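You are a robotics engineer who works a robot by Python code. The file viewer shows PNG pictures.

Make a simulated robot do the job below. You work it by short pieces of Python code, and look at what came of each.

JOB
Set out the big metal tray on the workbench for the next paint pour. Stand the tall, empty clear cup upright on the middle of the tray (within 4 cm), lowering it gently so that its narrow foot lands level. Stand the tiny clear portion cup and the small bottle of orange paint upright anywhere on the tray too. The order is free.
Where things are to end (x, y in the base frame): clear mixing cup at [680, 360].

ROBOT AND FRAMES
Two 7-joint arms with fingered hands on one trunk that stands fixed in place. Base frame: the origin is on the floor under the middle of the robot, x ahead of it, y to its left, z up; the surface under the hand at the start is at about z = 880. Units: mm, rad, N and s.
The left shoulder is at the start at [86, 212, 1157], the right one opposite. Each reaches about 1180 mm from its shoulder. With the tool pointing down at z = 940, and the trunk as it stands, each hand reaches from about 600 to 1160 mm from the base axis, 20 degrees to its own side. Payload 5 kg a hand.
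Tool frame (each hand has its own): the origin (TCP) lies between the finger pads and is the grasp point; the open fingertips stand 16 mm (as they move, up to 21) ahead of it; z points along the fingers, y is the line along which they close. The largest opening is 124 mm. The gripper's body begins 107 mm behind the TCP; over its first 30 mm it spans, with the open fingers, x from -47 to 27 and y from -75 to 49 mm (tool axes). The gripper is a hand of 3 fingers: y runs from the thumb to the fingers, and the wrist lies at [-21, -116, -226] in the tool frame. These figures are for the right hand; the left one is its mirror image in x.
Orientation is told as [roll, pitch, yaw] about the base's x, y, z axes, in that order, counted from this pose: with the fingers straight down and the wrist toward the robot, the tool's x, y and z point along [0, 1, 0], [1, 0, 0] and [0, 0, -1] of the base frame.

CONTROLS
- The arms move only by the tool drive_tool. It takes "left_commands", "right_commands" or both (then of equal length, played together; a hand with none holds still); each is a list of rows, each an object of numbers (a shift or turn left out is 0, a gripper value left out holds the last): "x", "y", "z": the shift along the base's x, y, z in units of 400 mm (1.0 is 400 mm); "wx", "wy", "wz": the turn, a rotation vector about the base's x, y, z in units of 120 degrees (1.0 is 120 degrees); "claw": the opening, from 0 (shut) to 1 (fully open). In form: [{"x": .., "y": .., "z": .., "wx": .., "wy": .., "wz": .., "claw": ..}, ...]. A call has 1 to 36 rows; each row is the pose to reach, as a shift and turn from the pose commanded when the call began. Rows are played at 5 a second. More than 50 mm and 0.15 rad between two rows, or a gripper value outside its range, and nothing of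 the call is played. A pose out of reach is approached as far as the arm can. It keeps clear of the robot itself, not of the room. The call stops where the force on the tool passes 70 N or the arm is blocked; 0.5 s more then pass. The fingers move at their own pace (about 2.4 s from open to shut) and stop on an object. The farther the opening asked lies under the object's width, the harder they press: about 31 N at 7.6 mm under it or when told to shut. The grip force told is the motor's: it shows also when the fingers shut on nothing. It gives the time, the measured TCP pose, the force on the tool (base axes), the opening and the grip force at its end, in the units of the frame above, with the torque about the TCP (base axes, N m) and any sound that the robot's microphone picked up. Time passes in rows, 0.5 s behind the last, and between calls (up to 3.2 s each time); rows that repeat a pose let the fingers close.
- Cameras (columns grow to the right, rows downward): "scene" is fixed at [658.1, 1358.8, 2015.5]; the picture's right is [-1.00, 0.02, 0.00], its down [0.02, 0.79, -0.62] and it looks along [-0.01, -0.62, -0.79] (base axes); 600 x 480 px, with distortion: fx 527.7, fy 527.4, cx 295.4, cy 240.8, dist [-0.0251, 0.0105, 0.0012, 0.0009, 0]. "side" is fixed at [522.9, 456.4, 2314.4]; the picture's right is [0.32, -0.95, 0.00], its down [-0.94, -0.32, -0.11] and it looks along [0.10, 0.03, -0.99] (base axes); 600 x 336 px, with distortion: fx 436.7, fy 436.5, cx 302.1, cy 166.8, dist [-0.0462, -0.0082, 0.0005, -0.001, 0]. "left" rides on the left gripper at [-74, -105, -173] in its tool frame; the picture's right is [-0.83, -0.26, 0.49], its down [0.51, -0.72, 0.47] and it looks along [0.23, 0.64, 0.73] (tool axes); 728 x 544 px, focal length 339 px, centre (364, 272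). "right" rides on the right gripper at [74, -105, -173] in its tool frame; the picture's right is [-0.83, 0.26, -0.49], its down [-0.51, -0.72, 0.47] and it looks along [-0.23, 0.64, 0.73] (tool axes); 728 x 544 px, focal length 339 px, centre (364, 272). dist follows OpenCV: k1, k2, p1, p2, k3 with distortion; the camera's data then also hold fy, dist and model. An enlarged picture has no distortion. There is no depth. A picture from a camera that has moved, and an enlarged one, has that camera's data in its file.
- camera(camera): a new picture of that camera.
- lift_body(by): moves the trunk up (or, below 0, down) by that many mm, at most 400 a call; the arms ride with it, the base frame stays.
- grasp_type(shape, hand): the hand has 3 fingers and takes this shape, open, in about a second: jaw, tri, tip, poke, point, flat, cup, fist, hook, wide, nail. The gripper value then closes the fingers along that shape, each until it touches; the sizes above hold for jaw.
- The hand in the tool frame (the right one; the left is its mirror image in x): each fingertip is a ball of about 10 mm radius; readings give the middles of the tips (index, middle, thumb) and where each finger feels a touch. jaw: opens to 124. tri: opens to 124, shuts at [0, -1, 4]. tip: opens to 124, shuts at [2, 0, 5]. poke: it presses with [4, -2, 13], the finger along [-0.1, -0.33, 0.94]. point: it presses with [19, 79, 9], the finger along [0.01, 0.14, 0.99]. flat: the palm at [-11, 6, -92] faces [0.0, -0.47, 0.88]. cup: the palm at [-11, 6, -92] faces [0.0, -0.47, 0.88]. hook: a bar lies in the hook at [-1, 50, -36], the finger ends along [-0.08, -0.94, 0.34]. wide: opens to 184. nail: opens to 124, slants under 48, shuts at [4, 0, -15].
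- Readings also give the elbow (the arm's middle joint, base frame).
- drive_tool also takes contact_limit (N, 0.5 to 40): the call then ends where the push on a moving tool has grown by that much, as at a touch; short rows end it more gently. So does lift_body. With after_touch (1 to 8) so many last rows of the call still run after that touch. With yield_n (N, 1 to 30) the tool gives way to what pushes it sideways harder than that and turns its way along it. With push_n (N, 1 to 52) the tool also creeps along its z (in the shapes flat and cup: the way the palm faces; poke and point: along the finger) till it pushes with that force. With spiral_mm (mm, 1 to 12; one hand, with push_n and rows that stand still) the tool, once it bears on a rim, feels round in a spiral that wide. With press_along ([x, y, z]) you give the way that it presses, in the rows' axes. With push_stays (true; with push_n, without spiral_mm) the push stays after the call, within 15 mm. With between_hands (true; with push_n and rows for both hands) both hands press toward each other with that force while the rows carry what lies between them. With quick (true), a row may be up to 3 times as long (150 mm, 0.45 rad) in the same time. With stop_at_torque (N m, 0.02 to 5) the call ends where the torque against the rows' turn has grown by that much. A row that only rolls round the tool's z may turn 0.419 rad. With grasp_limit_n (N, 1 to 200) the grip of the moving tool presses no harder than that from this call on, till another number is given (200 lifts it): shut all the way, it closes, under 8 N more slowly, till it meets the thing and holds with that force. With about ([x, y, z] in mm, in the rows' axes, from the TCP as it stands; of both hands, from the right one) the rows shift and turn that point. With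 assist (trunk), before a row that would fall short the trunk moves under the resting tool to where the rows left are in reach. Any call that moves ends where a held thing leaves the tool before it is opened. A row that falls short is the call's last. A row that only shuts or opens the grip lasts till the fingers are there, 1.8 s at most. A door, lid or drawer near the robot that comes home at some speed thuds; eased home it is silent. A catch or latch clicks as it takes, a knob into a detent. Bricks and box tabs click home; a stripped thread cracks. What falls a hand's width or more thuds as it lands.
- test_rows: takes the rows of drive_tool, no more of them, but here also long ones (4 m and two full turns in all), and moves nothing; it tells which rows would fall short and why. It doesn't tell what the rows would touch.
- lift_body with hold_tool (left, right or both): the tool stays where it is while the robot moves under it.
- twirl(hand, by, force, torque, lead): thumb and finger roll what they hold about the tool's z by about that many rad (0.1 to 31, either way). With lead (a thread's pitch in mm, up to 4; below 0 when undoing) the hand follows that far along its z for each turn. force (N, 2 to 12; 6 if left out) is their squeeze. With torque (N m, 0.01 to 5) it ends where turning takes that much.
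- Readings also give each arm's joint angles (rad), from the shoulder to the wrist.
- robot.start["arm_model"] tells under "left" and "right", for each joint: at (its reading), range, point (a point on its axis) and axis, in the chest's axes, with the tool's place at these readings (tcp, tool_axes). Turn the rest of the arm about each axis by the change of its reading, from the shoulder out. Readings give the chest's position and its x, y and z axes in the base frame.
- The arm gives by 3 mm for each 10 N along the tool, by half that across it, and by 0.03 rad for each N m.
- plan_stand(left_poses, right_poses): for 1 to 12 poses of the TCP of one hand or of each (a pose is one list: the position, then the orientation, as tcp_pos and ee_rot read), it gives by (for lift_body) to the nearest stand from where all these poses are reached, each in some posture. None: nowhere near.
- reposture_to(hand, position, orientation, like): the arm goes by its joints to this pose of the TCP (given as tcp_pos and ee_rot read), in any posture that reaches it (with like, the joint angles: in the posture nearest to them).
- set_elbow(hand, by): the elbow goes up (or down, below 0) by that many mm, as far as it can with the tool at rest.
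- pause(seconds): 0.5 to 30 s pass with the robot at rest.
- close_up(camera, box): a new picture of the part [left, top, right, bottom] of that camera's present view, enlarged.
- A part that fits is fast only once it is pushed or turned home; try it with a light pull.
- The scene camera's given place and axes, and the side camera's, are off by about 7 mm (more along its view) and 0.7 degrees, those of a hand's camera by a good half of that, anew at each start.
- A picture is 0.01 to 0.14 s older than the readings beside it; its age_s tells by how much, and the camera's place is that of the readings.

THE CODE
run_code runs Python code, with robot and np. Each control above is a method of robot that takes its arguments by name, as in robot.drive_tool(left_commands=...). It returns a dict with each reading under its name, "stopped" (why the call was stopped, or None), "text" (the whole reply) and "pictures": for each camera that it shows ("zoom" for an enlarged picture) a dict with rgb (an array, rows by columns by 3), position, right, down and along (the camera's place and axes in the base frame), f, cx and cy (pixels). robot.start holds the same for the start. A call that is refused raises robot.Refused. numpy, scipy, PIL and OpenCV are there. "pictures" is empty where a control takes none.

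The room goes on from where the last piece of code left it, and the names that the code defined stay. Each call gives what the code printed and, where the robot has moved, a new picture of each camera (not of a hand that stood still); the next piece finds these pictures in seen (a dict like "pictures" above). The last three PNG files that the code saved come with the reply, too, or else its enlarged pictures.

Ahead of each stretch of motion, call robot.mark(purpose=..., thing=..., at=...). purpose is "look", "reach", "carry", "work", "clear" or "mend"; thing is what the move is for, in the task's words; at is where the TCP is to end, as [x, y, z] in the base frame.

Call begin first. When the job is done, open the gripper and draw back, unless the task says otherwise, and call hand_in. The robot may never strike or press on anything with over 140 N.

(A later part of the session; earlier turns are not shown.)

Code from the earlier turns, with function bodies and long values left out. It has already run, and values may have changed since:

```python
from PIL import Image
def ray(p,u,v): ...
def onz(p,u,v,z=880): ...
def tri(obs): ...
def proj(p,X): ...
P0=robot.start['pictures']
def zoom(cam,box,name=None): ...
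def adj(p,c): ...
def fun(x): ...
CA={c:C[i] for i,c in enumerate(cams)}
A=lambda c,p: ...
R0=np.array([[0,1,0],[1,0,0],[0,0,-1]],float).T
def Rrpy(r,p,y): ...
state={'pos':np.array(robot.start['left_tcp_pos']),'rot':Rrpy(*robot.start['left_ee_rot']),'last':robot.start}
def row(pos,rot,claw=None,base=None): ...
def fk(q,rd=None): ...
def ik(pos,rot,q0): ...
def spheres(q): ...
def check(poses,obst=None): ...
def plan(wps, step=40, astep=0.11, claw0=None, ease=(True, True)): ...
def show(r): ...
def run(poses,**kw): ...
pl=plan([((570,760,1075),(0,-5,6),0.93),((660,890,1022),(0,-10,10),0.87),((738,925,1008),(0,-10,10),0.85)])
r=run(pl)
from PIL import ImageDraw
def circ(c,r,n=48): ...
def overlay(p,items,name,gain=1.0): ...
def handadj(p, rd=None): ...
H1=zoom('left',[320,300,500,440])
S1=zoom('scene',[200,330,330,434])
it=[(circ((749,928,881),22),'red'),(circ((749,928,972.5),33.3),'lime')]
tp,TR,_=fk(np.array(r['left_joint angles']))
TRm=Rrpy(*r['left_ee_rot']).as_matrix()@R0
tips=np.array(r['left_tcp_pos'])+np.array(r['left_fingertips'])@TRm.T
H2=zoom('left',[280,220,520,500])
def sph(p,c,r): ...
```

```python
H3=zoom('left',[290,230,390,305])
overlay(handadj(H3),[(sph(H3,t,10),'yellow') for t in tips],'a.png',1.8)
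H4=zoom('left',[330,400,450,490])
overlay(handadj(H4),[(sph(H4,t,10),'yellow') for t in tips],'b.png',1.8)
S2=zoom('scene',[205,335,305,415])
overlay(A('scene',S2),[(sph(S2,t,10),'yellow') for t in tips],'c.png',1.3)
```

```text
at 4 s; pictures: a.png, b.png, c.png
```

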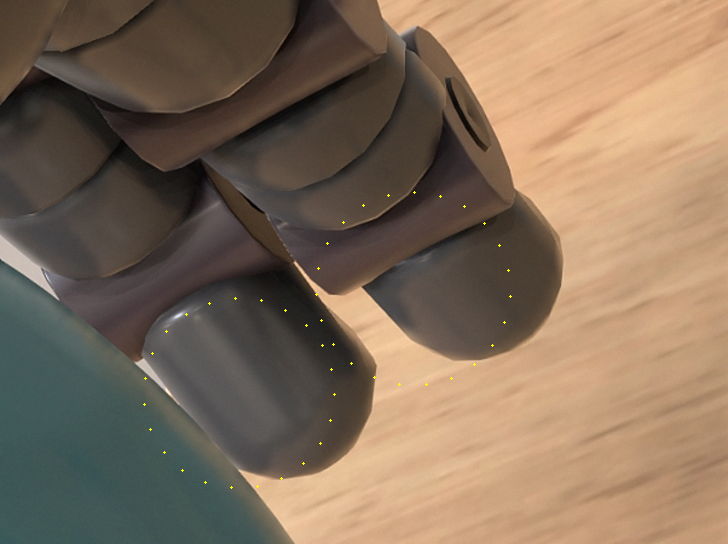

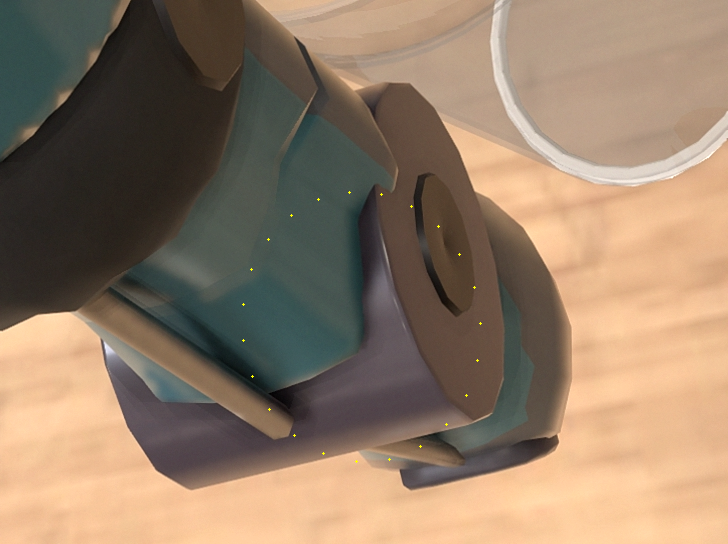

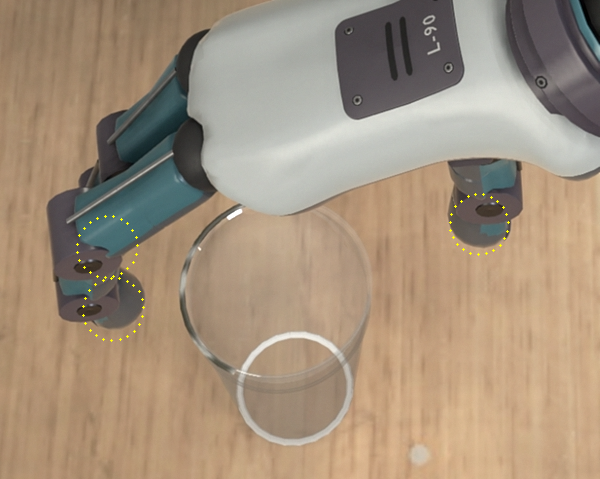

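```python
pl=plan([((744.5,927.8,982),(0,-4,10),0.80),((746.3,928.3,950),(0,0,10),0.70)],step=18,astep=0.06)
for p in pl:print(p[0].round(1),np.degrees(p[1].as_euler('xyz')).round(1),round(p[2],2))
r=run(pl)
g=(state['pos'],state['rot'],0.0)
r=run([g,g],grasp_limit_n=6)
print(r['text'])
```

```text
[ 738.5  925.2 1006.6] [-0.  -9.6 10. ] 0.85
[ 740.6  926.1 1000.5] [ 0.  -7.9 10. ] 0.84
[743.5 927.4 989.1] [-0.  -5.3 10. ] 0.82
[745.2 928.  974.5] [ 0.  -2.8 10. ] 0.78
[746.1 928.2 960.8] [-0. -1. 10.] 0.74
[746.3 928.3 952.2] [ 0.  -0.2 10. ] 0.71
[746.3 928.3 950. ] [ 0.  0. 10.] 0.7
stopped None
time_s 6.1
left_tcp_pos [746.7, 929.3, 950.2]
left_ee_rot [0.0, 0.001, 0.172]
left_force [-0.5, -0.3, -0.1]
left_wrist_torque [-0.02, 0.0, 0.0]
left_opening 83.8
left_grip_force 0.0
left_fingertips [[-9.9, 49.3, 5.2], [14.6, 53.3, 4.8], [1.2, -50.9, 3.7]]
left_joint angles [1.703, 1.058, -0.281, 0.599, 1.014, -1.285, -0.56]
left_elbow [321.4, 623.2, 1088.6]
chest position [68.0, -0.2, 1168.9]
["left joints allow a turn about the tool's z of: [0.175, -1.745]"]
[]
stopped None
time_s 8.3
left_tcp_pos [746.5, 929.5, 950.2]
left_ee_rot [0.0, 0.001, 0.172]
left_force [-0.7, 0.4, 0.2]
left_wrist_torque [0.03, 0.02, -0.02]
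left_opening 50.0
left_grip_force 5.7
left_fingertips [[-9.5, 32.7, 5.4], [14.9, 33.4, 5.5], [0.8, -36.5, 3.7]]
left_joint angles [1.702, 1.059, -0.281, 0.599, 1.014, -1.285, -0.56]
left_elbow [321.4, 623.2, 1088.6]
chest position [67.9, -0.1, 1168.9]
["left joints allow a turn about the tool's z of: [0.175, -1.745]"]
[('left_touch', [[-6.2, 24.6, 3.9], [13.6, 25.1, 4.6], [2.4, -28.6, 1.5]])]
time_s: 8.3
left_tcp_pos: [746.5, 929.5, 950.2]
left_ee_rot: [0.0, 0.001, 0.172]
left_force: [-0.7, 0.4, 0.2]
left_mean force: [-0.09, 0.03, -0.02]
left_wrist_torque: [0.03, 0.02, -0.02]
left_opening: 50.0
left_grip_force: 5.7
left_shape: jaw
left_fingertips: [[-9.5, 32.7, 5.4], [14.9, 33.4, 5.5], [0.8, -36.5, 3.7]]
left_touch: [[-6.2, 24.6, 3.9], [13.6, 25.1, 4.6], [2.4, -28.6, 1.5]]
left_joint angles: [1.702, 1.059, -0.281, 0.599, 1.014, -1.285, -0.56]
left_elbow: [321.4, 623.2, 1088.6]
right_tcp_pos: [756.7, 61.5, 1161.2]
right_ee_rot: [-0.001, 0.002, 0.0]
right_force: [0.3, -0.4, 0.2]
right_mean force: [0.08, -0.07, -0.08]
right_wrist_torque: [-0.03, 0.02, 0.01]
right_opening: 123.5
right_grip_force: 0.0
right_shape: jaw
right_fingertips: [[8.4, 71.3, 3.7], [-15.8, 72.1, 4.9], [0.6, -72.0, 2.1]]
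right_joint angles: [2.0, 0.243, -0.885, 1.733, 0.81, -2.009, 1.038]
right_elbow: [555.8, -299.7, 1116.0]
left joints allow a turn about the tool's z of: [0.175, -1.745]
trunk travel left (down, up): [-350.0, 213.0]
chest position: [67.9, -0.1, 1168.9]
chest axes: [[0.8434, 0.0, -0.5373], [0.0, 1.0, 0.0], [0.5373, 0.0, 0.8434]]
at 8 s; pictures: scene, left, side
```

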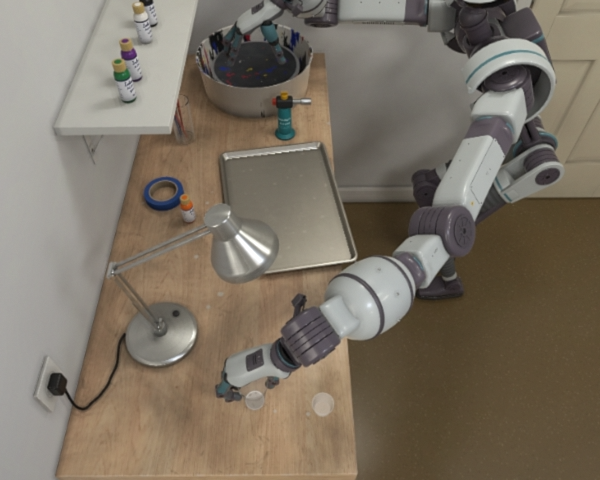

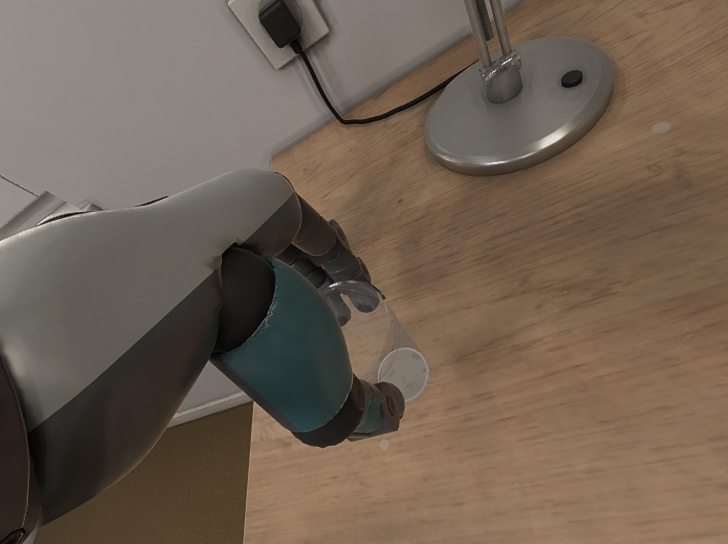

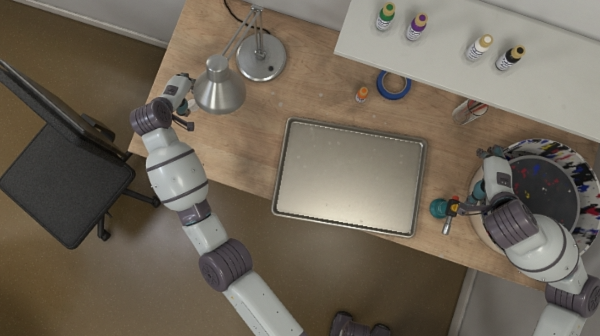

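```python
H5=zoom('left',[310,265,490,420])
S3=zoom('scene',[205,345,305,425])
D3=zoom('side',[160,70,240,130])
it=[(circ((747.3,926.7,881.5),22),'red'),(circ((747.3,926.7,973.5),33.3),'lime')]
overlay(handadj(H5),it,'a.png',1.4)
it=[(circ((749,928,881),22),'red'),(circ((749,928,972.5),33.3),'lime')]
overlay(A('scene',S3),it,'b.png',1.3)
overlay(A('side',D3),it,'c.png',1.3)
```

```text
at 8 s; pictures: a.png, b.png, c.png
```

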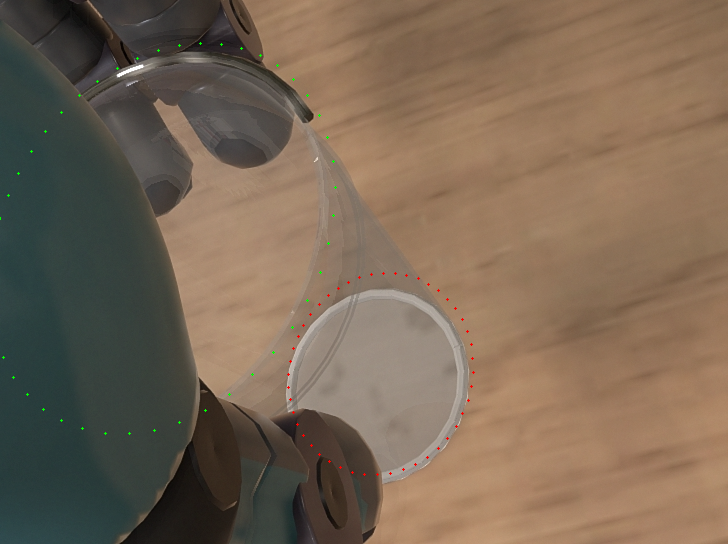

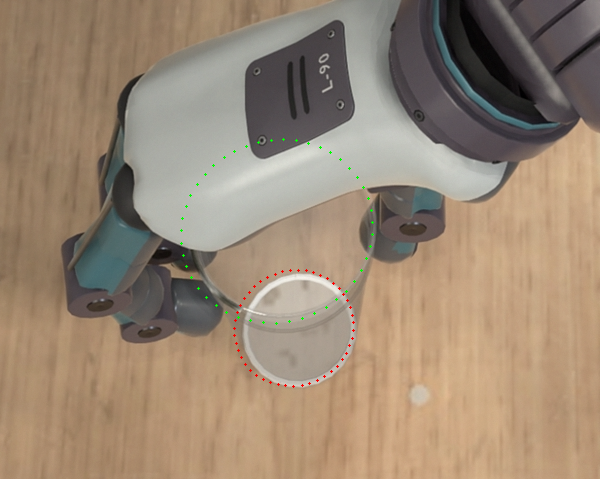

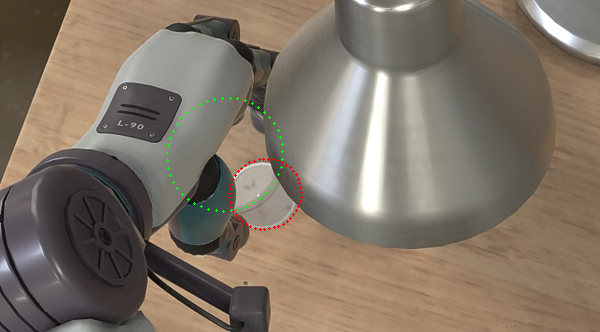

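```python
state['claw']=0.0
pl=plan([((741,924,972),(0,0,10),0),((690,865,994),(0,0,8),0),((655,755,1000),(0,0,5),0),((665,540,1003),(0,0,2),0),((680,375,992),(0,0,0),0),((681.5,357.5,968),(0,0,0),0)],step=34)
ck=check(pl)
for o in ck:print(*o)
assert min(o[1] for o in ck)>45
robot.mark(purpose='carry',thing='tall clear cup',at=[681.5,357.5,951])
r=run(pl)
```

```text
[746. 928. 955.] 69 cam 418 [ 321.  624. 1089.] [ 1.71  1.06 -0.28  0.6   1.01 -1.29 -0.56]
[741. 924. 973.] 56 cam 412 [ 312.  628. 1089.] [ 1.7   1.08 -0.28  0.66  1.02 -1.32 -0.52]
[721. 904. 985.] 56 cam 408 [ 274.  644. 1072.] [ 1.54  1.14 -0.22  0.85  1.09 -1.36 -0.43]
[700. 880. 992.] 65 cam 405 [ 234.  657. 1063.] [ 1.37  1.21 -0.15  1.02  1.17 -1.36 -0.34]
[683. 852. 995.] 68 hand 399 [ 199.  667. 1061.] [ 1.19  1.27 -0.06  1.17  1.24 -1.35 -0.25]
[669. 822. 997.] 67 hand 394 [ 172.  673. 1058.] [ 1.01  1.3   0.07  1.29  1.28 -1.35 -0.18]
[659. 791. 999.] 67 hand 379 [ 156.  673. 1047.] [ 0.87  1.29  0.2   1.41  1.27 -1.37 -0.13]
[ 655.  758. 1000.] 67 hand 359 [ 149.  671. 1036.] [ 0.8   1.27  0.27  1.5   1.25 -1.4  -0.07]
[ 655.  726. 1001.] 67 hand 338 [ 147.  670. 1030.] [ 0.78  1.25  0.29  1.58  1.23 -1.41 -0.01]
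[ 656.  693. 1001.] 72 hand 318 [ 147.  668. 1025.] [ 0.77  1.25  0.29  1.66  1.22 -1.43  0.05]
[ 658.  660. 1002.] 78 hand2 300 [ 148.  667. 1022.] [ 0.77  1.24  0.27  1.73  1.21 -1.43  0.12]
[ 660.  627. 1002.] 91 hand2 284 [ 152.  667. 1021.] [ 0.79  1.24  0.23  1.79  1.19 -1.44  0.18]
[ 662.  594. 1003.] 110 hand2 271 [ 158.  665. 1020.] [ 0.82  1.23  0.18  1.85  1.18 -1.45  0.24]
[ 664.  562. 1003.] 133 hand2 261 [ 166.  663. 1018.] [ 0.87  1.23  0.12  1.9   1.16 -1.47  0.3 ]
[ 666.  529. 1003.] 159 hand2 254 [ 179.  659. 1014.] [ 0.93  1.21  0.05  1.95  1.14 -1.49  0.36]
[ 668.  496. 1002.] 186 flange 251 [ 194.  653. 1006.] [ 1.    1.18 -0.01  1.99  1.11 -1.53  0.41]
[ 671.  463. 1001.] 212 flange 250 [213. 645. 997.] [ 1.06  1.14 -0.08  2.03  1.07 -1.56  0.46]
[674. 431. 999.] 239 flange 248 [233. 634. 987.] [ 1.12  1.09 -0.14  2.06  1.04 -1.6   0.5 ]
[678. 398. 996.] 262 fore150 248 [254. 622. 976.] [ 1.17  1.05 -0.2   2.09  1.   -1.64  0.55]
[681. 369. 989.] 274 fore150 251 [271. 610. 966.] [ 1.21  1.   -0.25  2.12  0.96 -1.67  0.59]
[681. 358. 973.] 283 fore150 261 [271. 606. 957.] [ 1.19  0.99 -0.27  2.13  0.93 -1.65  0.6 ]
[682. 358. 968.] 285 fore150 265 [269. 606. 955.] [ 1.18  0.99 -0.27  2.13  0.92 -1.65  0.6 ]
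stopped None
time_s 13.2
left_tcp_pos [681.3, 357.1, 968.0]
left_ee_rot [0.0, 0.002, 0.001]
left_force [-0.6, 0.5, -0.1]
left_wrist_torque [-0.03, 0.04, -0.01]
left_opening 47.1
left_grip_force 6.3
left_fingertips [[-7.4, 32.3, 5.3], [14.9, 33.4, 5.5], [0.4, -36.8, 3.9]]
left_joint angles [1.211, 1.042, -0.33, 2.131, 0.956, -1.6, 0.639]
left_elbow [265.9, 620.0, 978.2]
chest position [69.6, 0.1, 1168.1]
["left joints allow a turn about the tool's z of: [3.665, -2.094]"]
[('left_touch', [[-5.9, 24.9, 5.2], [14.3, 25.1, 3.7], [1.0, -28.0, 2.6]])]
at 13 s; pictures: scene, left, side
```

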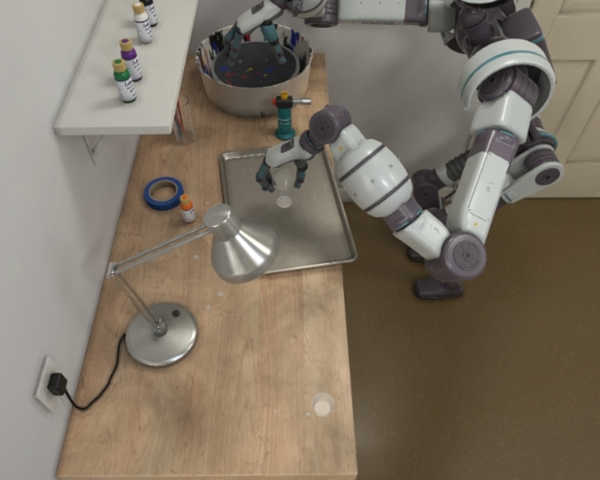

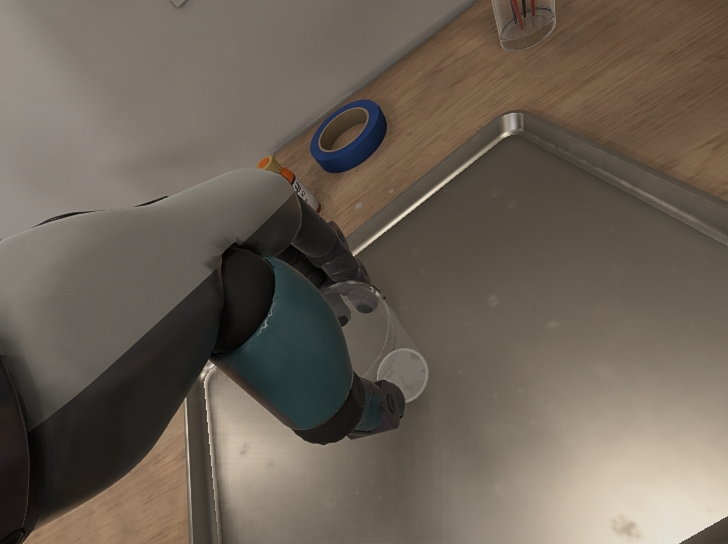

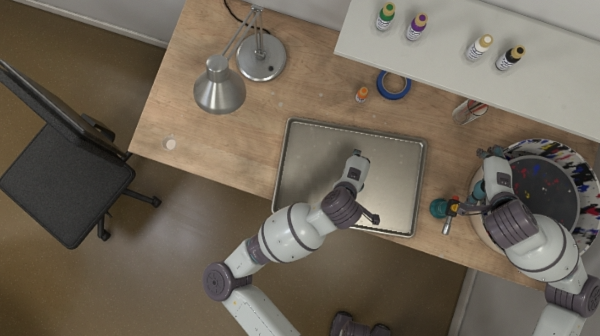

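```python
H6=zoom('left',[310,265,490,420],'a.png')
S4=zoom('scene',[240,150,330,222])
it=[(circ((680,357,899),21),'red'),(circ((680,357,991),33),'lime')]
overlay(A('scene',S4),it,'b.png',1.3)
Image.fromarray(H5['rgb']).save('c.png')
```

```text
at 13 s; pictures: a.png, b.png, c.png
```

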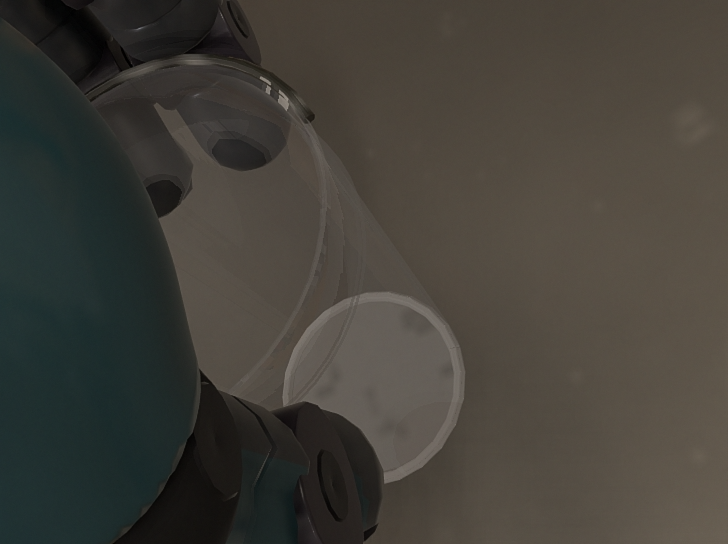

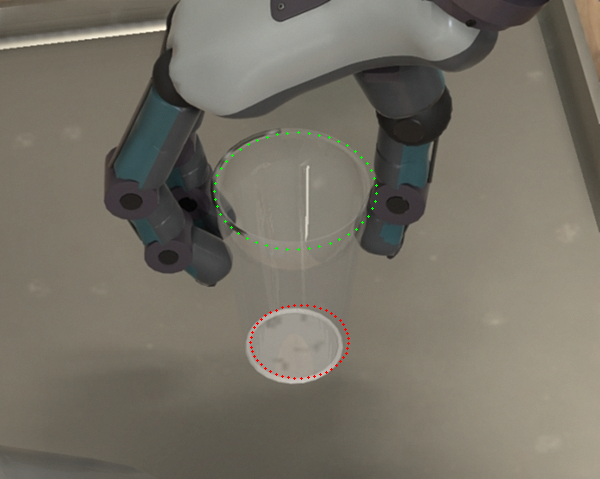

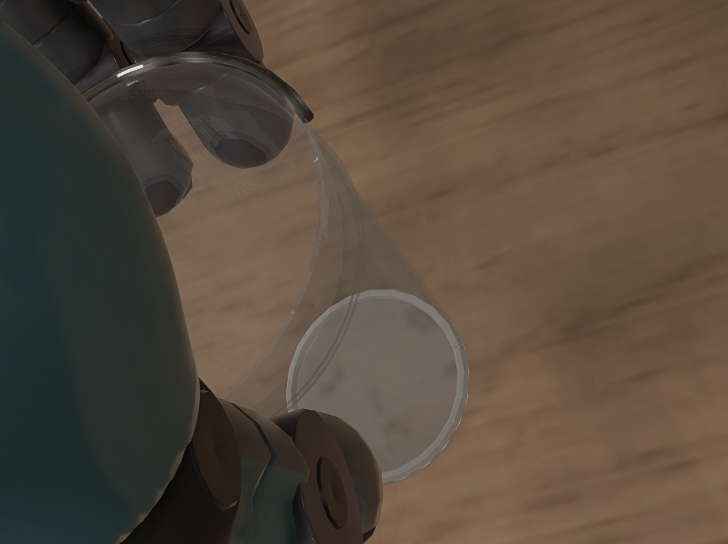

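```python
p0=state['pos'].copy()
pl=[(np.array([p0[0],p0[1],z]),state['rot'],None) for z in (964,960,957,955,953.5,952,950.5,949,947.5,946)]
r=run(pl,contact_limit=1.5)
print(r.get('left_mean force'))
```

```text
stopped stopped in row 7 (left hand): the force on the tool changed by as much as was asked; the commanded pose now lies on the row's line, as far along as the tool got
time_s 15.2
left_tcp_pos [682.1, 358.7, 954.1]
left_ee_rot [0.0, 0.002, 0.001]
left_force [0.6, -0.4, 0.5]
left_wrist_torque [0.0, -0.02, -0.03]
left_opening 46.8
left_grip_force 5.5
left_fingertips [[-7.4, 32.3, 5.3], [14.9, 33.4, 5.5], [0.4, -36.8, 3.9]]
left_joint angles [1.18, 1.047, -0.328, 2.131, 0.942, -1.574, 0.639]
left_elbow [257.4, 620.4, 974.0]
chest position [69.5, 0.2, 1168.1]
["left joints allow a turn about the tool's z of: [3.665, -2.094]", "stopped in row 7 (left hand): the force on the tool changed by as much as was asked; the commanded pose now lies on the row's line, as far along as the tool got"]
[('left_touch', [[-5.9, 25.4, 4.7], [13.9, 25.3, 4.4], [1.0, -28.1, 2.6]])]
None
at 15 s; pictures: scene, left, side
```

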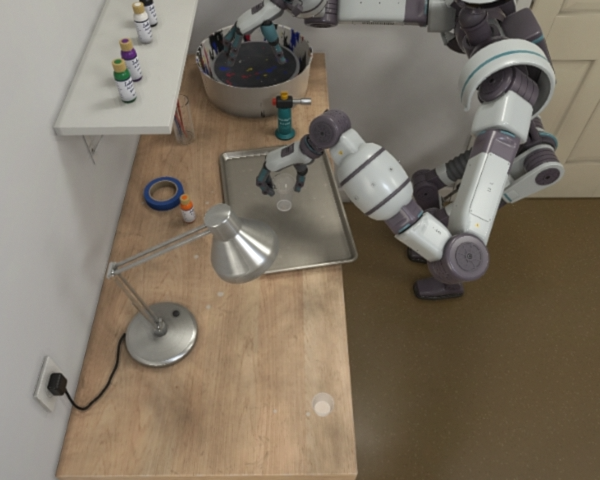

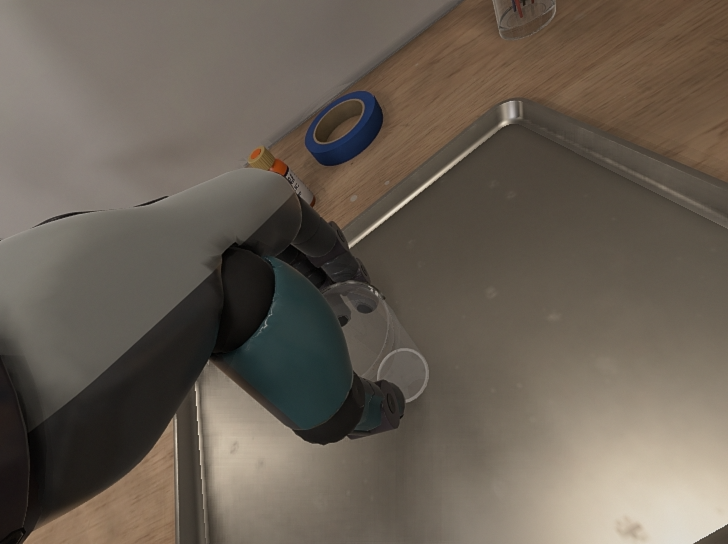

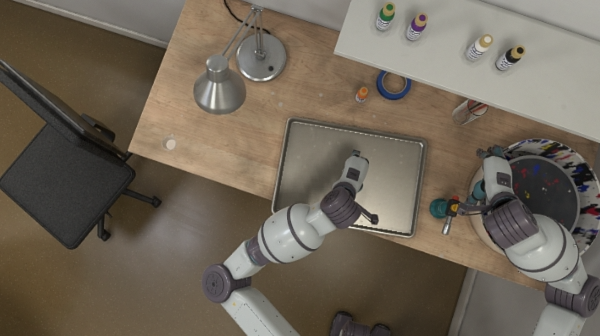

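```python
H7=zoom('left',[310,265,490,420]);overlay(H7,[],'a.png',1.8)
S5=zoom('scene',[240,155,330,227],'b.png')
hp=handadj(seen['left'])
print(proj(hp,[[905,342.5,880.1],[894.5,299.4,880.2],[948,404.3,973]]))
H8=zoom('left',[230,120,410,240],'c.png')
```

```text
[[352.97957987 198.90502358]
 [386.16609197 183.2562714 ]
 [255.34125844 154.72628492]]
at 15 s; pictures: a.png, b.png, c.png
```

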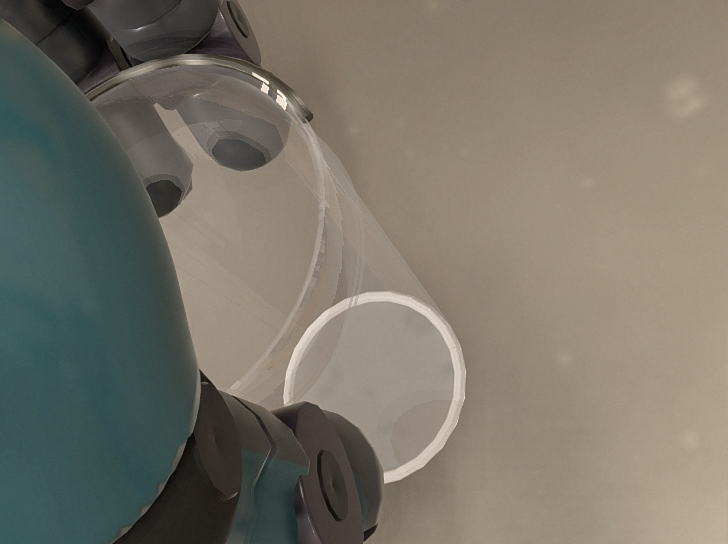

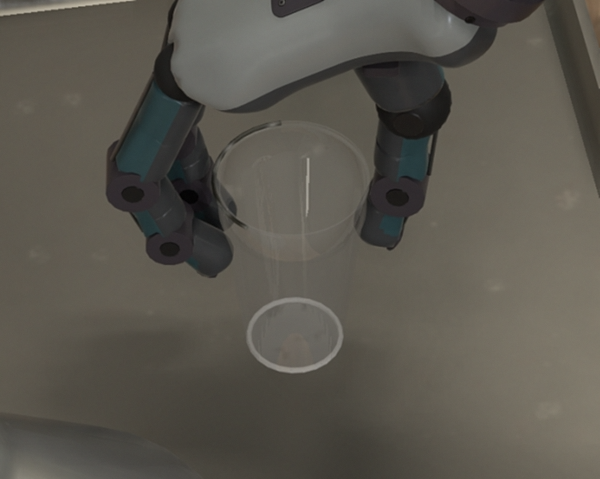

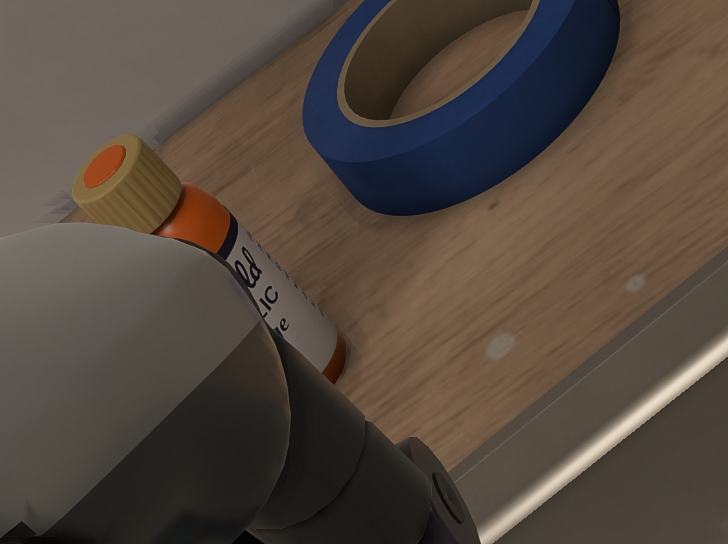

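```python
robot.mark(purpose='clear',thing='tall clear cup',at=[682,358.7,1012])
p0=state['pos'].copy();rr=state['rot']
pl=[(p0,rr,0.72)]+[(p0+[0,0,dz],rr,0.72) for dz in (5,18,38,58)]
r=run(pl)
pl=plan([((672,400,1030),(0,0,1),0.72),((625,680,1025),(0,0,8),0.69),((598,900,985),(0,0,14),0.66),((596.5,949,950),(0,0,15),0.65)],step=40)
ck=check(pl)
for o in ck:print(*o)
Image.fromarray(zoom('scene',[240,155,330,227])['rgb']).save('a.png')
```

```text
stopped None
time_s 17.8
left_tcp_pos [682.9, 357.7, 1011.7]
left_ee_rot [0.0, 0.002, 0.001]
left_force [0.7, -0.7, 0.3]
left_wrist_torque [-0.01, 0.02, 0.05]
left_opening 91.0
left_grip_force 0.1
left_fingertips [[-7.7, 53.6, 5.1], [15.6, 53.4, 4.8], [0.2, -54.5, 4.5]]
left_joint angles [1.309, 1.025, -0.33, 2.115, 1.0, -1.681, 0.63]
left_elbow [286.3, 614.2, 988.5]
chest position [69.6, 0.1, 1168.1]
["left joints allow a turn about the tool's z of: [3.665, -2.269]"]
[]
[ 681.  363. 1016.] 268 fore150 233 [283. 617. 993.] [ 1.31  1.03 -0.32  2.11  1.01 -1.68  0.63]
[ 676.  381. 1027.] 261 fore150 228 [ 272.  626. 1001.] [ 1.3   1.07 -0.29  2.1   1.04 -1.68  0.61]
[ 669.  416. 1030.] 253 hand2 231 [ 245.  641. 1013.] [ 1.24  1.13 -0.22  2.09  1.08 -1.64  0.58]
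[ 662.  453. 1030.] 219 hand2 237 [ 215.  655. 1025.] [ 1.15  1.19 -0.14  2.06  1.12 -1.58  0.54]
[ 655.  490. 1029.] 186 hand2 242 [ 188.  665. 1036.] [ 1.03  1.24 -0.04  2.03  1.15 -1.54  0.49]
[ 649.  527. 1029.] 155 hand2 248 [ 168.  668. 1035.] [ 0.91  1.26  0.09  1.99  1.17 -1.52  0.43]
[ 643.  565. 1028.] 127 hand2 260 [ 157.  668. 1026.] [ 0.82  1.25  0.22  1.95  1.17 -1.52  0.36]
[ 637.  602. 1027.] 102 hand2 275 [ 149.  666. 1016.] [ 0.76  1.23  0.32  1.89  1.17 -1.54  0.29]
[ 631.  639. 1026.] 83 hand2 295 [ 143.  665. 1010.] [ 0.72  1.21  0.39  1.84  1.16 -1.54  0.22]
[ 625.  677. 1025.] 71 hand2 317 [ 139.  664. 1006.] [ 0.7   1.21  0.44  1.77  1.16 -1.54  0.15]
[ 620.  714. 1023.] 67 hand2 343 [ 136.  664. 1005.] [ 0.68  1.2   0.48  1.7   1.15 -1.54  0.08]
[ 615.  751. 1019.] 71 hand2 372 [ 134.  665. 1006.] [ 0.67  1.2   0.51  1.63  1.15 -1.53  0.02]
[ 610.  789. 1013.] 80 hand2 402 [ 133.  666. 1009.] [ 0.67  1.21  0.53  1.55  1.15 -1.51 -0.04]
[ 605.  825. 1006.] 94 hand2 433 [ 134.  667. 1014.] [ 0.68  1.22  0.53  1.46  1.15 -1.48 -0.1 ]
[601. 862. 997.] 113 hand2 457 [ 136.  669. 1022.] [ 0.7   1.24  0.51  1.36  1.16 -1.45 -0.16]
[598. 898. 986.] 138 hand2 480 [ 140.  671. 1031.] [ 0.74  1.25  0.46  1.26  1.17 -1.41 -0.23]
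[597. 929. 969.] 163 cam 503 [ 148.  672. 1037.] [ 0.79  1.26  0.4   1.15  1.19 -1.36 -0.29]
[597. 946. 954.] 173 cam 517 [ 154.  672. 1038.] [ 0.83  1.26  0.35  1.09  1.19 -1.33 -0.34]
[596. 949. 950.] 176 cam 520 [ 155.  671. 1037.] [ 0.84  1.26  0.35  1.08  1.19 -1.33 -0.35]
at 18 s; pictures: scene, left, side, a.png
```

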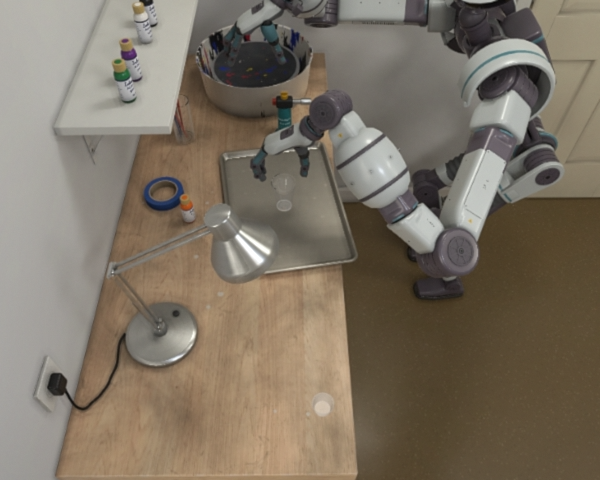

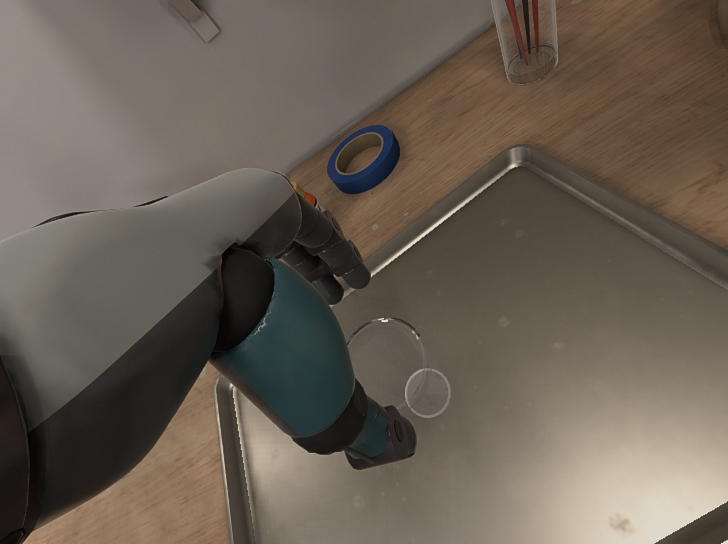

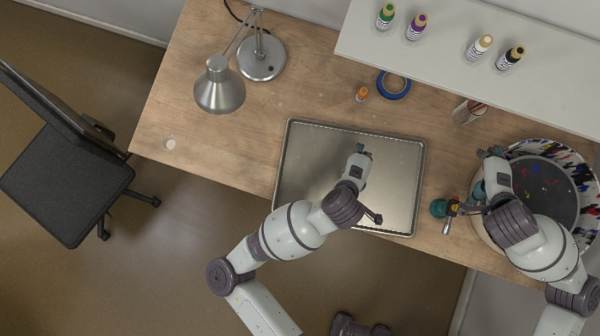

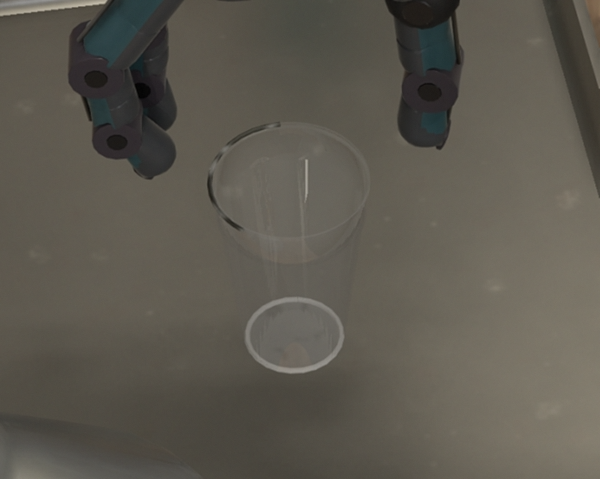

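```python
pl=plan([((664,460,1013),(0,0,2),0.71),((625,690,1005),(0,0,8),0.69),((599,895,976),(0,0,14),0.66),((596.5,949,946),(0,0,15),0.65)],step=40)
ck=check(pl);print(min(o[1] for o in ck))
robot.mark(purpose='reach',thing='tiny clear portion cup',at=[596.5,949,905])
r=run(pl)
H9=zoom('left',[320,300,480,420])
S6=zoom('scene',[275,365,365,437])
it=[(circ((597.6,949,882),17.5),'red'),(circ((597.6,949.8,913.5),23.8),'lime')]
overlay(handadj(H9),it,'a.png',1.3);overlay(A('scene',S6),it,'b.png',1.2)
```

```text
83
stopped None
time_s 22.1
left_tcp_pos [595.2, 948.3, 946.9]
left_ee_rot [-0.002, -0.001, 0.258]
left_force [0.0, 0.1, 0.0]
left_wrist_torque [0.02, 0.02, -0.03]
left_opening 81.0
left_grip_force 0.0
left_fingertips [[-8.3, 49.7, 5.4], [14.4, 50.2, 4.9], [0.3, -50.3, 4.6]]
left_joint angles [0.759, 1.318, 0.311, 1.075, 1.299, -1.262, -0.328]
left_elbow [143.2, 677.5, 1055.9]
chest position [69.6, 0.1, 1168.1]
["left joints allow a turn about the tool's z of: [0.698, -2.094]"]
[]
at 22 s; pictures: scene, left, side, a.png, b.png
```

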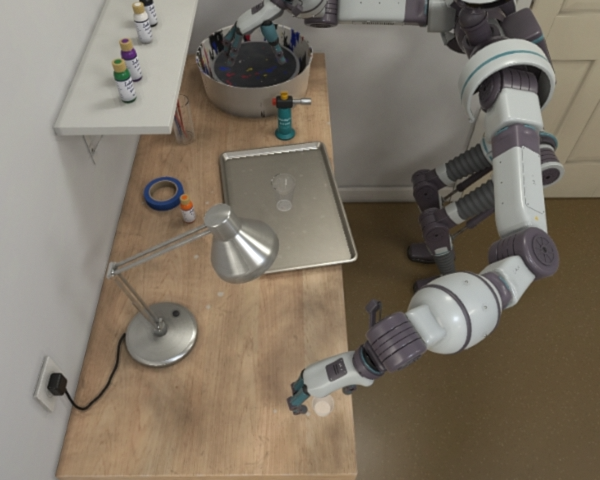

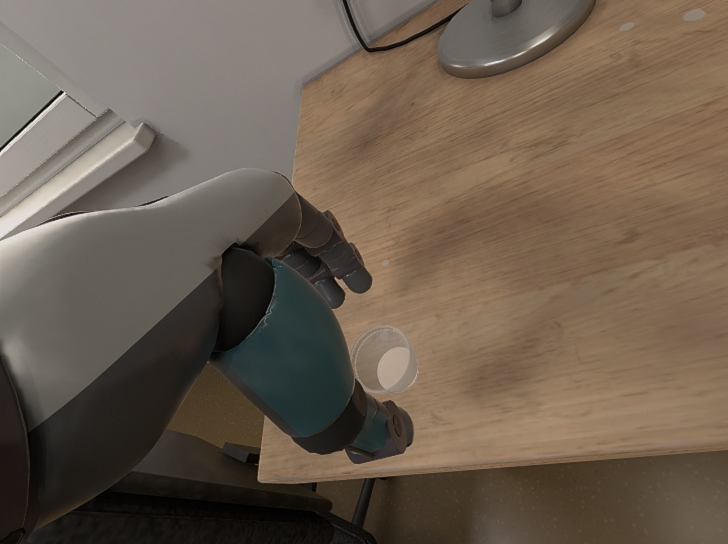

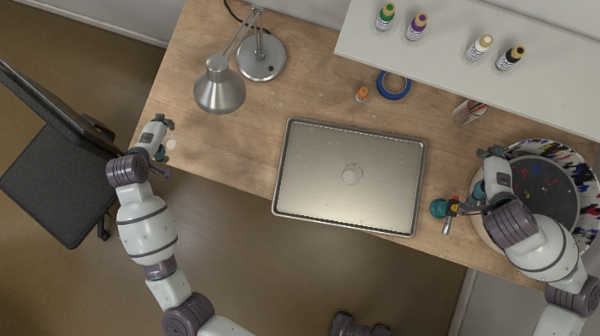

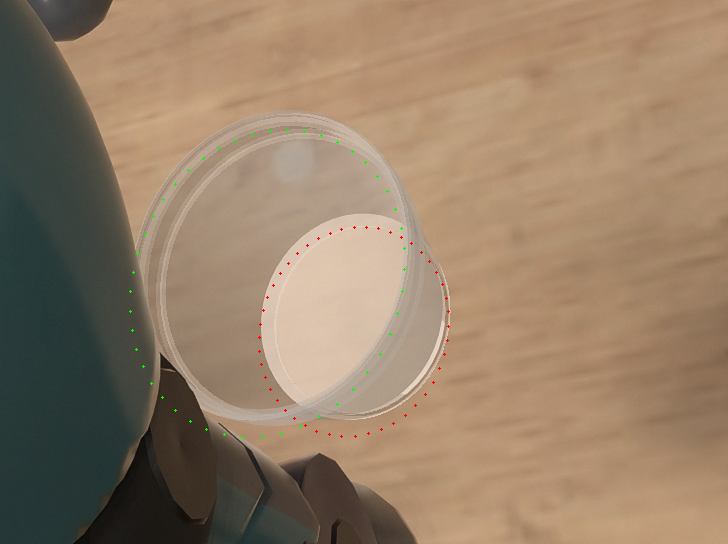

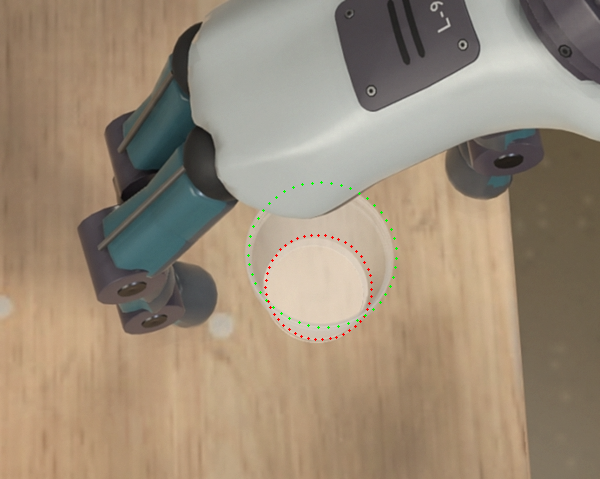

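```python
e1_=onz(handadj(H9),275,268,913.5);e2_=onz(handadj(H9),357,315,882);print(e1_,e2_)
est=(e1_+e2_)/2
state['pos']=np.array(state['last']['left_tcp_pos'])*0.6+state['pos']*0.4
tg=np.array([est[0]+0.8,est[1]+3,906.]);print(tg)
pl=plan([((tg[0]-0.5,tg[1]-0.3,930),(0,0,15),0.6),(tg,(0,0,15),0.55)],step=16)
r=run(pl)
g=(state['pos'],state['rot'],0.0)
r=run([g,g],grasp_limit_n=4)
H10=zoom('left',[310,265,450,385]);overlay(H10,[],'a.png',1.4)
S7=zoom('scene',[275,365,365,437]);overlay(A('scene',S7),it,'b.png',1.2)
```

```text
[598.41858643 947.47300484 913.5       ] [599.67343958 947.77281638 882.        ]
[599.846013   950.62291061 906.        ]
stopped None
time_s 23.6
left_tcp_pos [599.2, 951.3, 904.0]
left_ee_rot [0.0, -0.001, 0.258]
left_force [-0.3, 0.3, -0.4]
left_wrist_torque [-0.01, 0.03, -0.04]
left_opening 68.9
left_grip_force 0.0
left_fingertips [[-7.5, 44.9, 4.9], [15.2, 44.2, 4.8], [-0.3, -44.5, 4.1]]
left_joint angles [0.75, 1.278, 0.297, 1.056, 1.285, -1.215, -0.353]
left_elbow [141.9, 673.6, 1034.9]
chest position [69.6, 0.2, 1168.1]
["left joints allow a turn about the tool's z of: [0.698, -2.443]"]
[]
stopped None
time_s 25.8
left_tcp_pos [599.2, 951.3, 904.5]
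left_ee_rot [0.0, -0.001, 0.258]
left_force [0.8, 0.1, 0.8]
left_wrist_torque [0.01, 0.0, 0.02]
left_opening 28.5
left_grip_force 4.3
left_fingertips [[-7.7, 21.3, 5.1], [16.4, 24.9, 5.3], [-0.6, -28.5, 3.7]]
left_joint angles [0.75, 1.278, 0.298, 1.056, 1.283, -1.215, -0.351]
left_elbow [141.9, 673.6, 1034.9]
chest position [69.6, 0.2, 1168.1]
["left joints allow a turn about the tool's z of: [0.698, -2.443]"]
[('left_touch', [[-2.9, 15.7, 4.1], [13.1, 17.7, 3.2], [3.2, -20.9, 2.2]])]
at 26 s; pictures: scene, left, side, a.png, b.png
```

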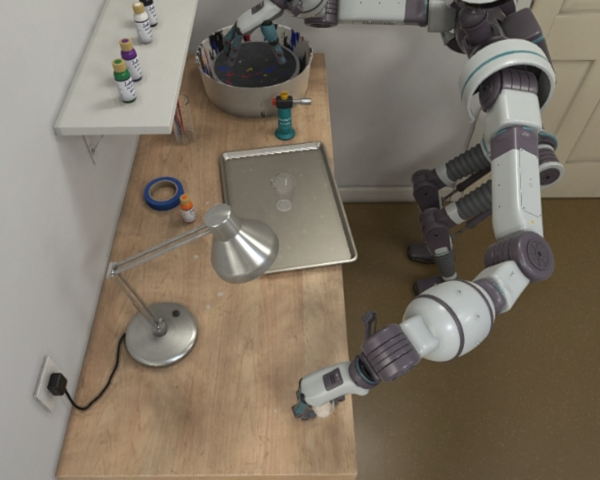

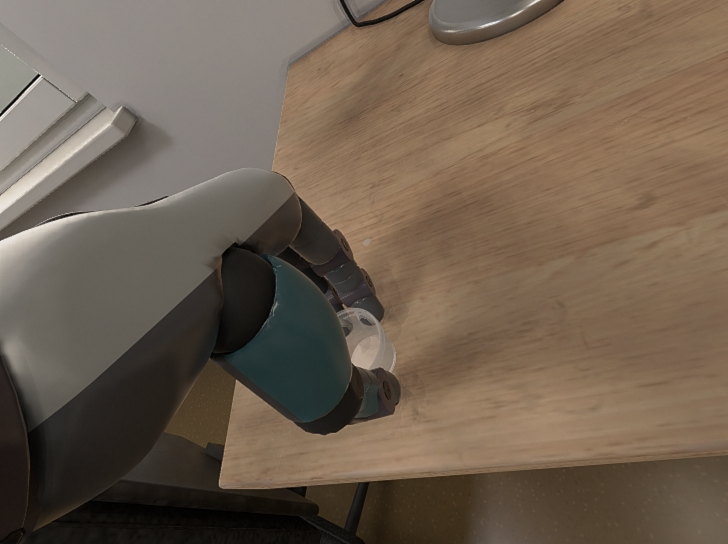

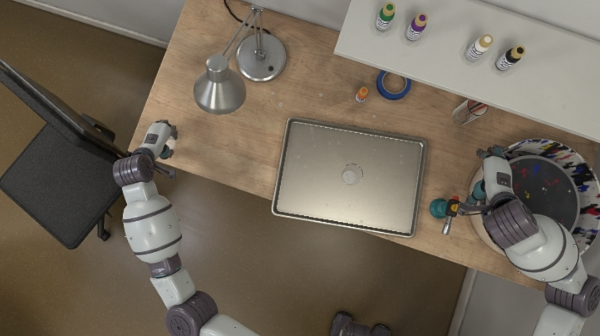

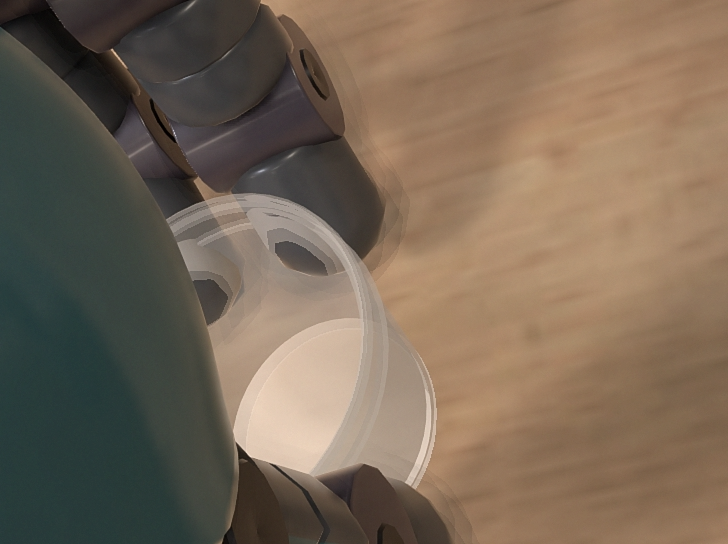

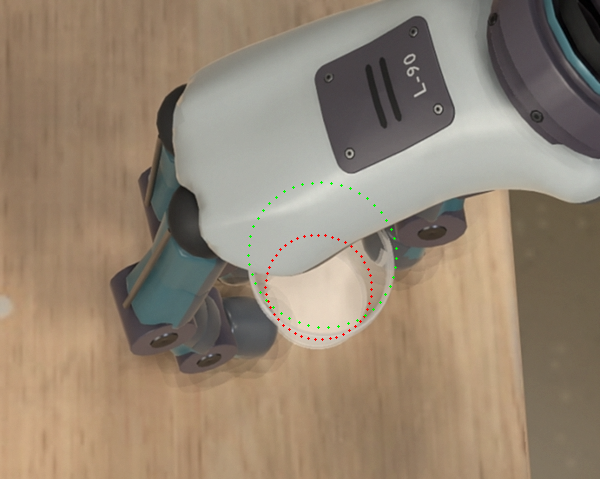

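```python
H11=zoom('left',[325,295,415,385]);overlay(H11,[],'a.png',1.3)
S8=zoom('scene',[297,385,347,425]);overlay(S8,[],'b.png',1.15)
D8=zoom('side',[145,125,200,160]);overlay(D8,[],'c.png',1.15)
print(H11['f'],S8['f'],D8['f'])
```

```text
2050.0 6287.0 4117.7
at 26 s; pictures: a.png, b.png, c.png
```

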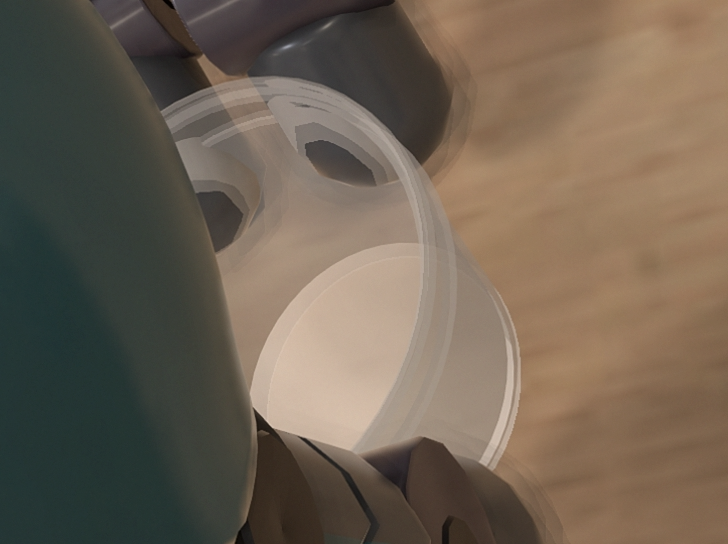

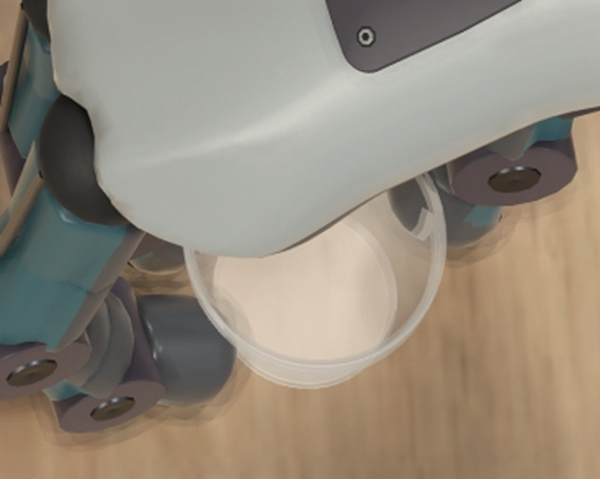

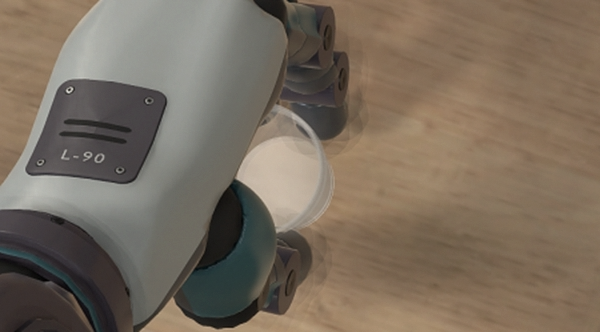

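```python
state['claw']=0.0
pl=plan([((600,945,930),(0,0,15),0),((606,860,962),(0,0,13),0),((620,620,968),(0,0,8),0),((628,500,952),(0,0,5),0),((629,482,922),(0,0,5),0)],step=34)
ck=check(pl);print(min(o[1] for o in ck))
for o in ck:print(o[0],o[4])
robot.mark(purpose='carry',thing='tiny clear portion cup',at=[629,482,908])
r=run(pl)
H12=zoom('left',[325,295,415,385]);overlay(H12,[],'a.png',1.6)
S9=zoom('scene',[275,205,345,261]);overlay(S9,[],'b.png',1.3)
```

```text
119
[600. 950. 911.] [ 143.  674. 1040.]
[600. 946. 929.] [ 141.  676. 1047.]
[602. 923. 946.] [ 133.  676. 1044.]
[604. 893. 956.] [ 127.  674. 1033.]
[606. 862. 962.] [ 121.  671. 1022.]
[608. 830. 964.] [ 117.  668. 1011.]
[610. 799. 965.] [ 113.  665. 1001.]
[612. 767. 966.] [111. 662. 994.]
[613. 736. 967.] [109. 660. 988.]
[615. 704. 967.] [109. 659. 985.]
[617. 673. 968.] [110. 658. 983.]
[619. 641. 968.] [112. 658. 983.]
[621. 609. 968.] [115. 658. 984.]
[623. 578. 966.] [119. 659. 987.]
[625. 547. 963.] [125. 660. 990.]
[627. 516. 957.] [133. 659. 991.]
[629. 490. 943.] [139. 656. 985.]
[629. 483. 927.] [138. 653. 976.]
[629. 482. 922.] [137. 652. 973.]
stopped None
time_s 29.9
left_tcp_pos [630.2, 481.9, 921.4]
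left_ee_rot [-0.003, -0.004, 0.087]
left_force [-0.4, -0.7, -0.3]
left_wrist_torque [-0.01, 0.02, 0.03]
left_opening 27.6
left_grip_force 3.7
left_fingertips [[-9.0, 18.8, 5.5], [14.8, 24.1, 4.7], [-0.7, -28.3, 3.8]]
left_joint angles [0.628, 1.19, 0.166, 2.128, 1.009, -1.396, 0.541]
left_elbow [131.9, 658.3, 986.7]
chest position [69.6, 0.2, 1168.1]
["left joints allow a turn about the tool's z of: [3.665, -1.047]"]
[('left_touch', [[-2.2, 14.2, 3.7], [13.3, 16.4, 3.1], [1.6, -18.5, 1.3]])]
at 30 s; pictures: scene, left, side, a.png, b.png
```

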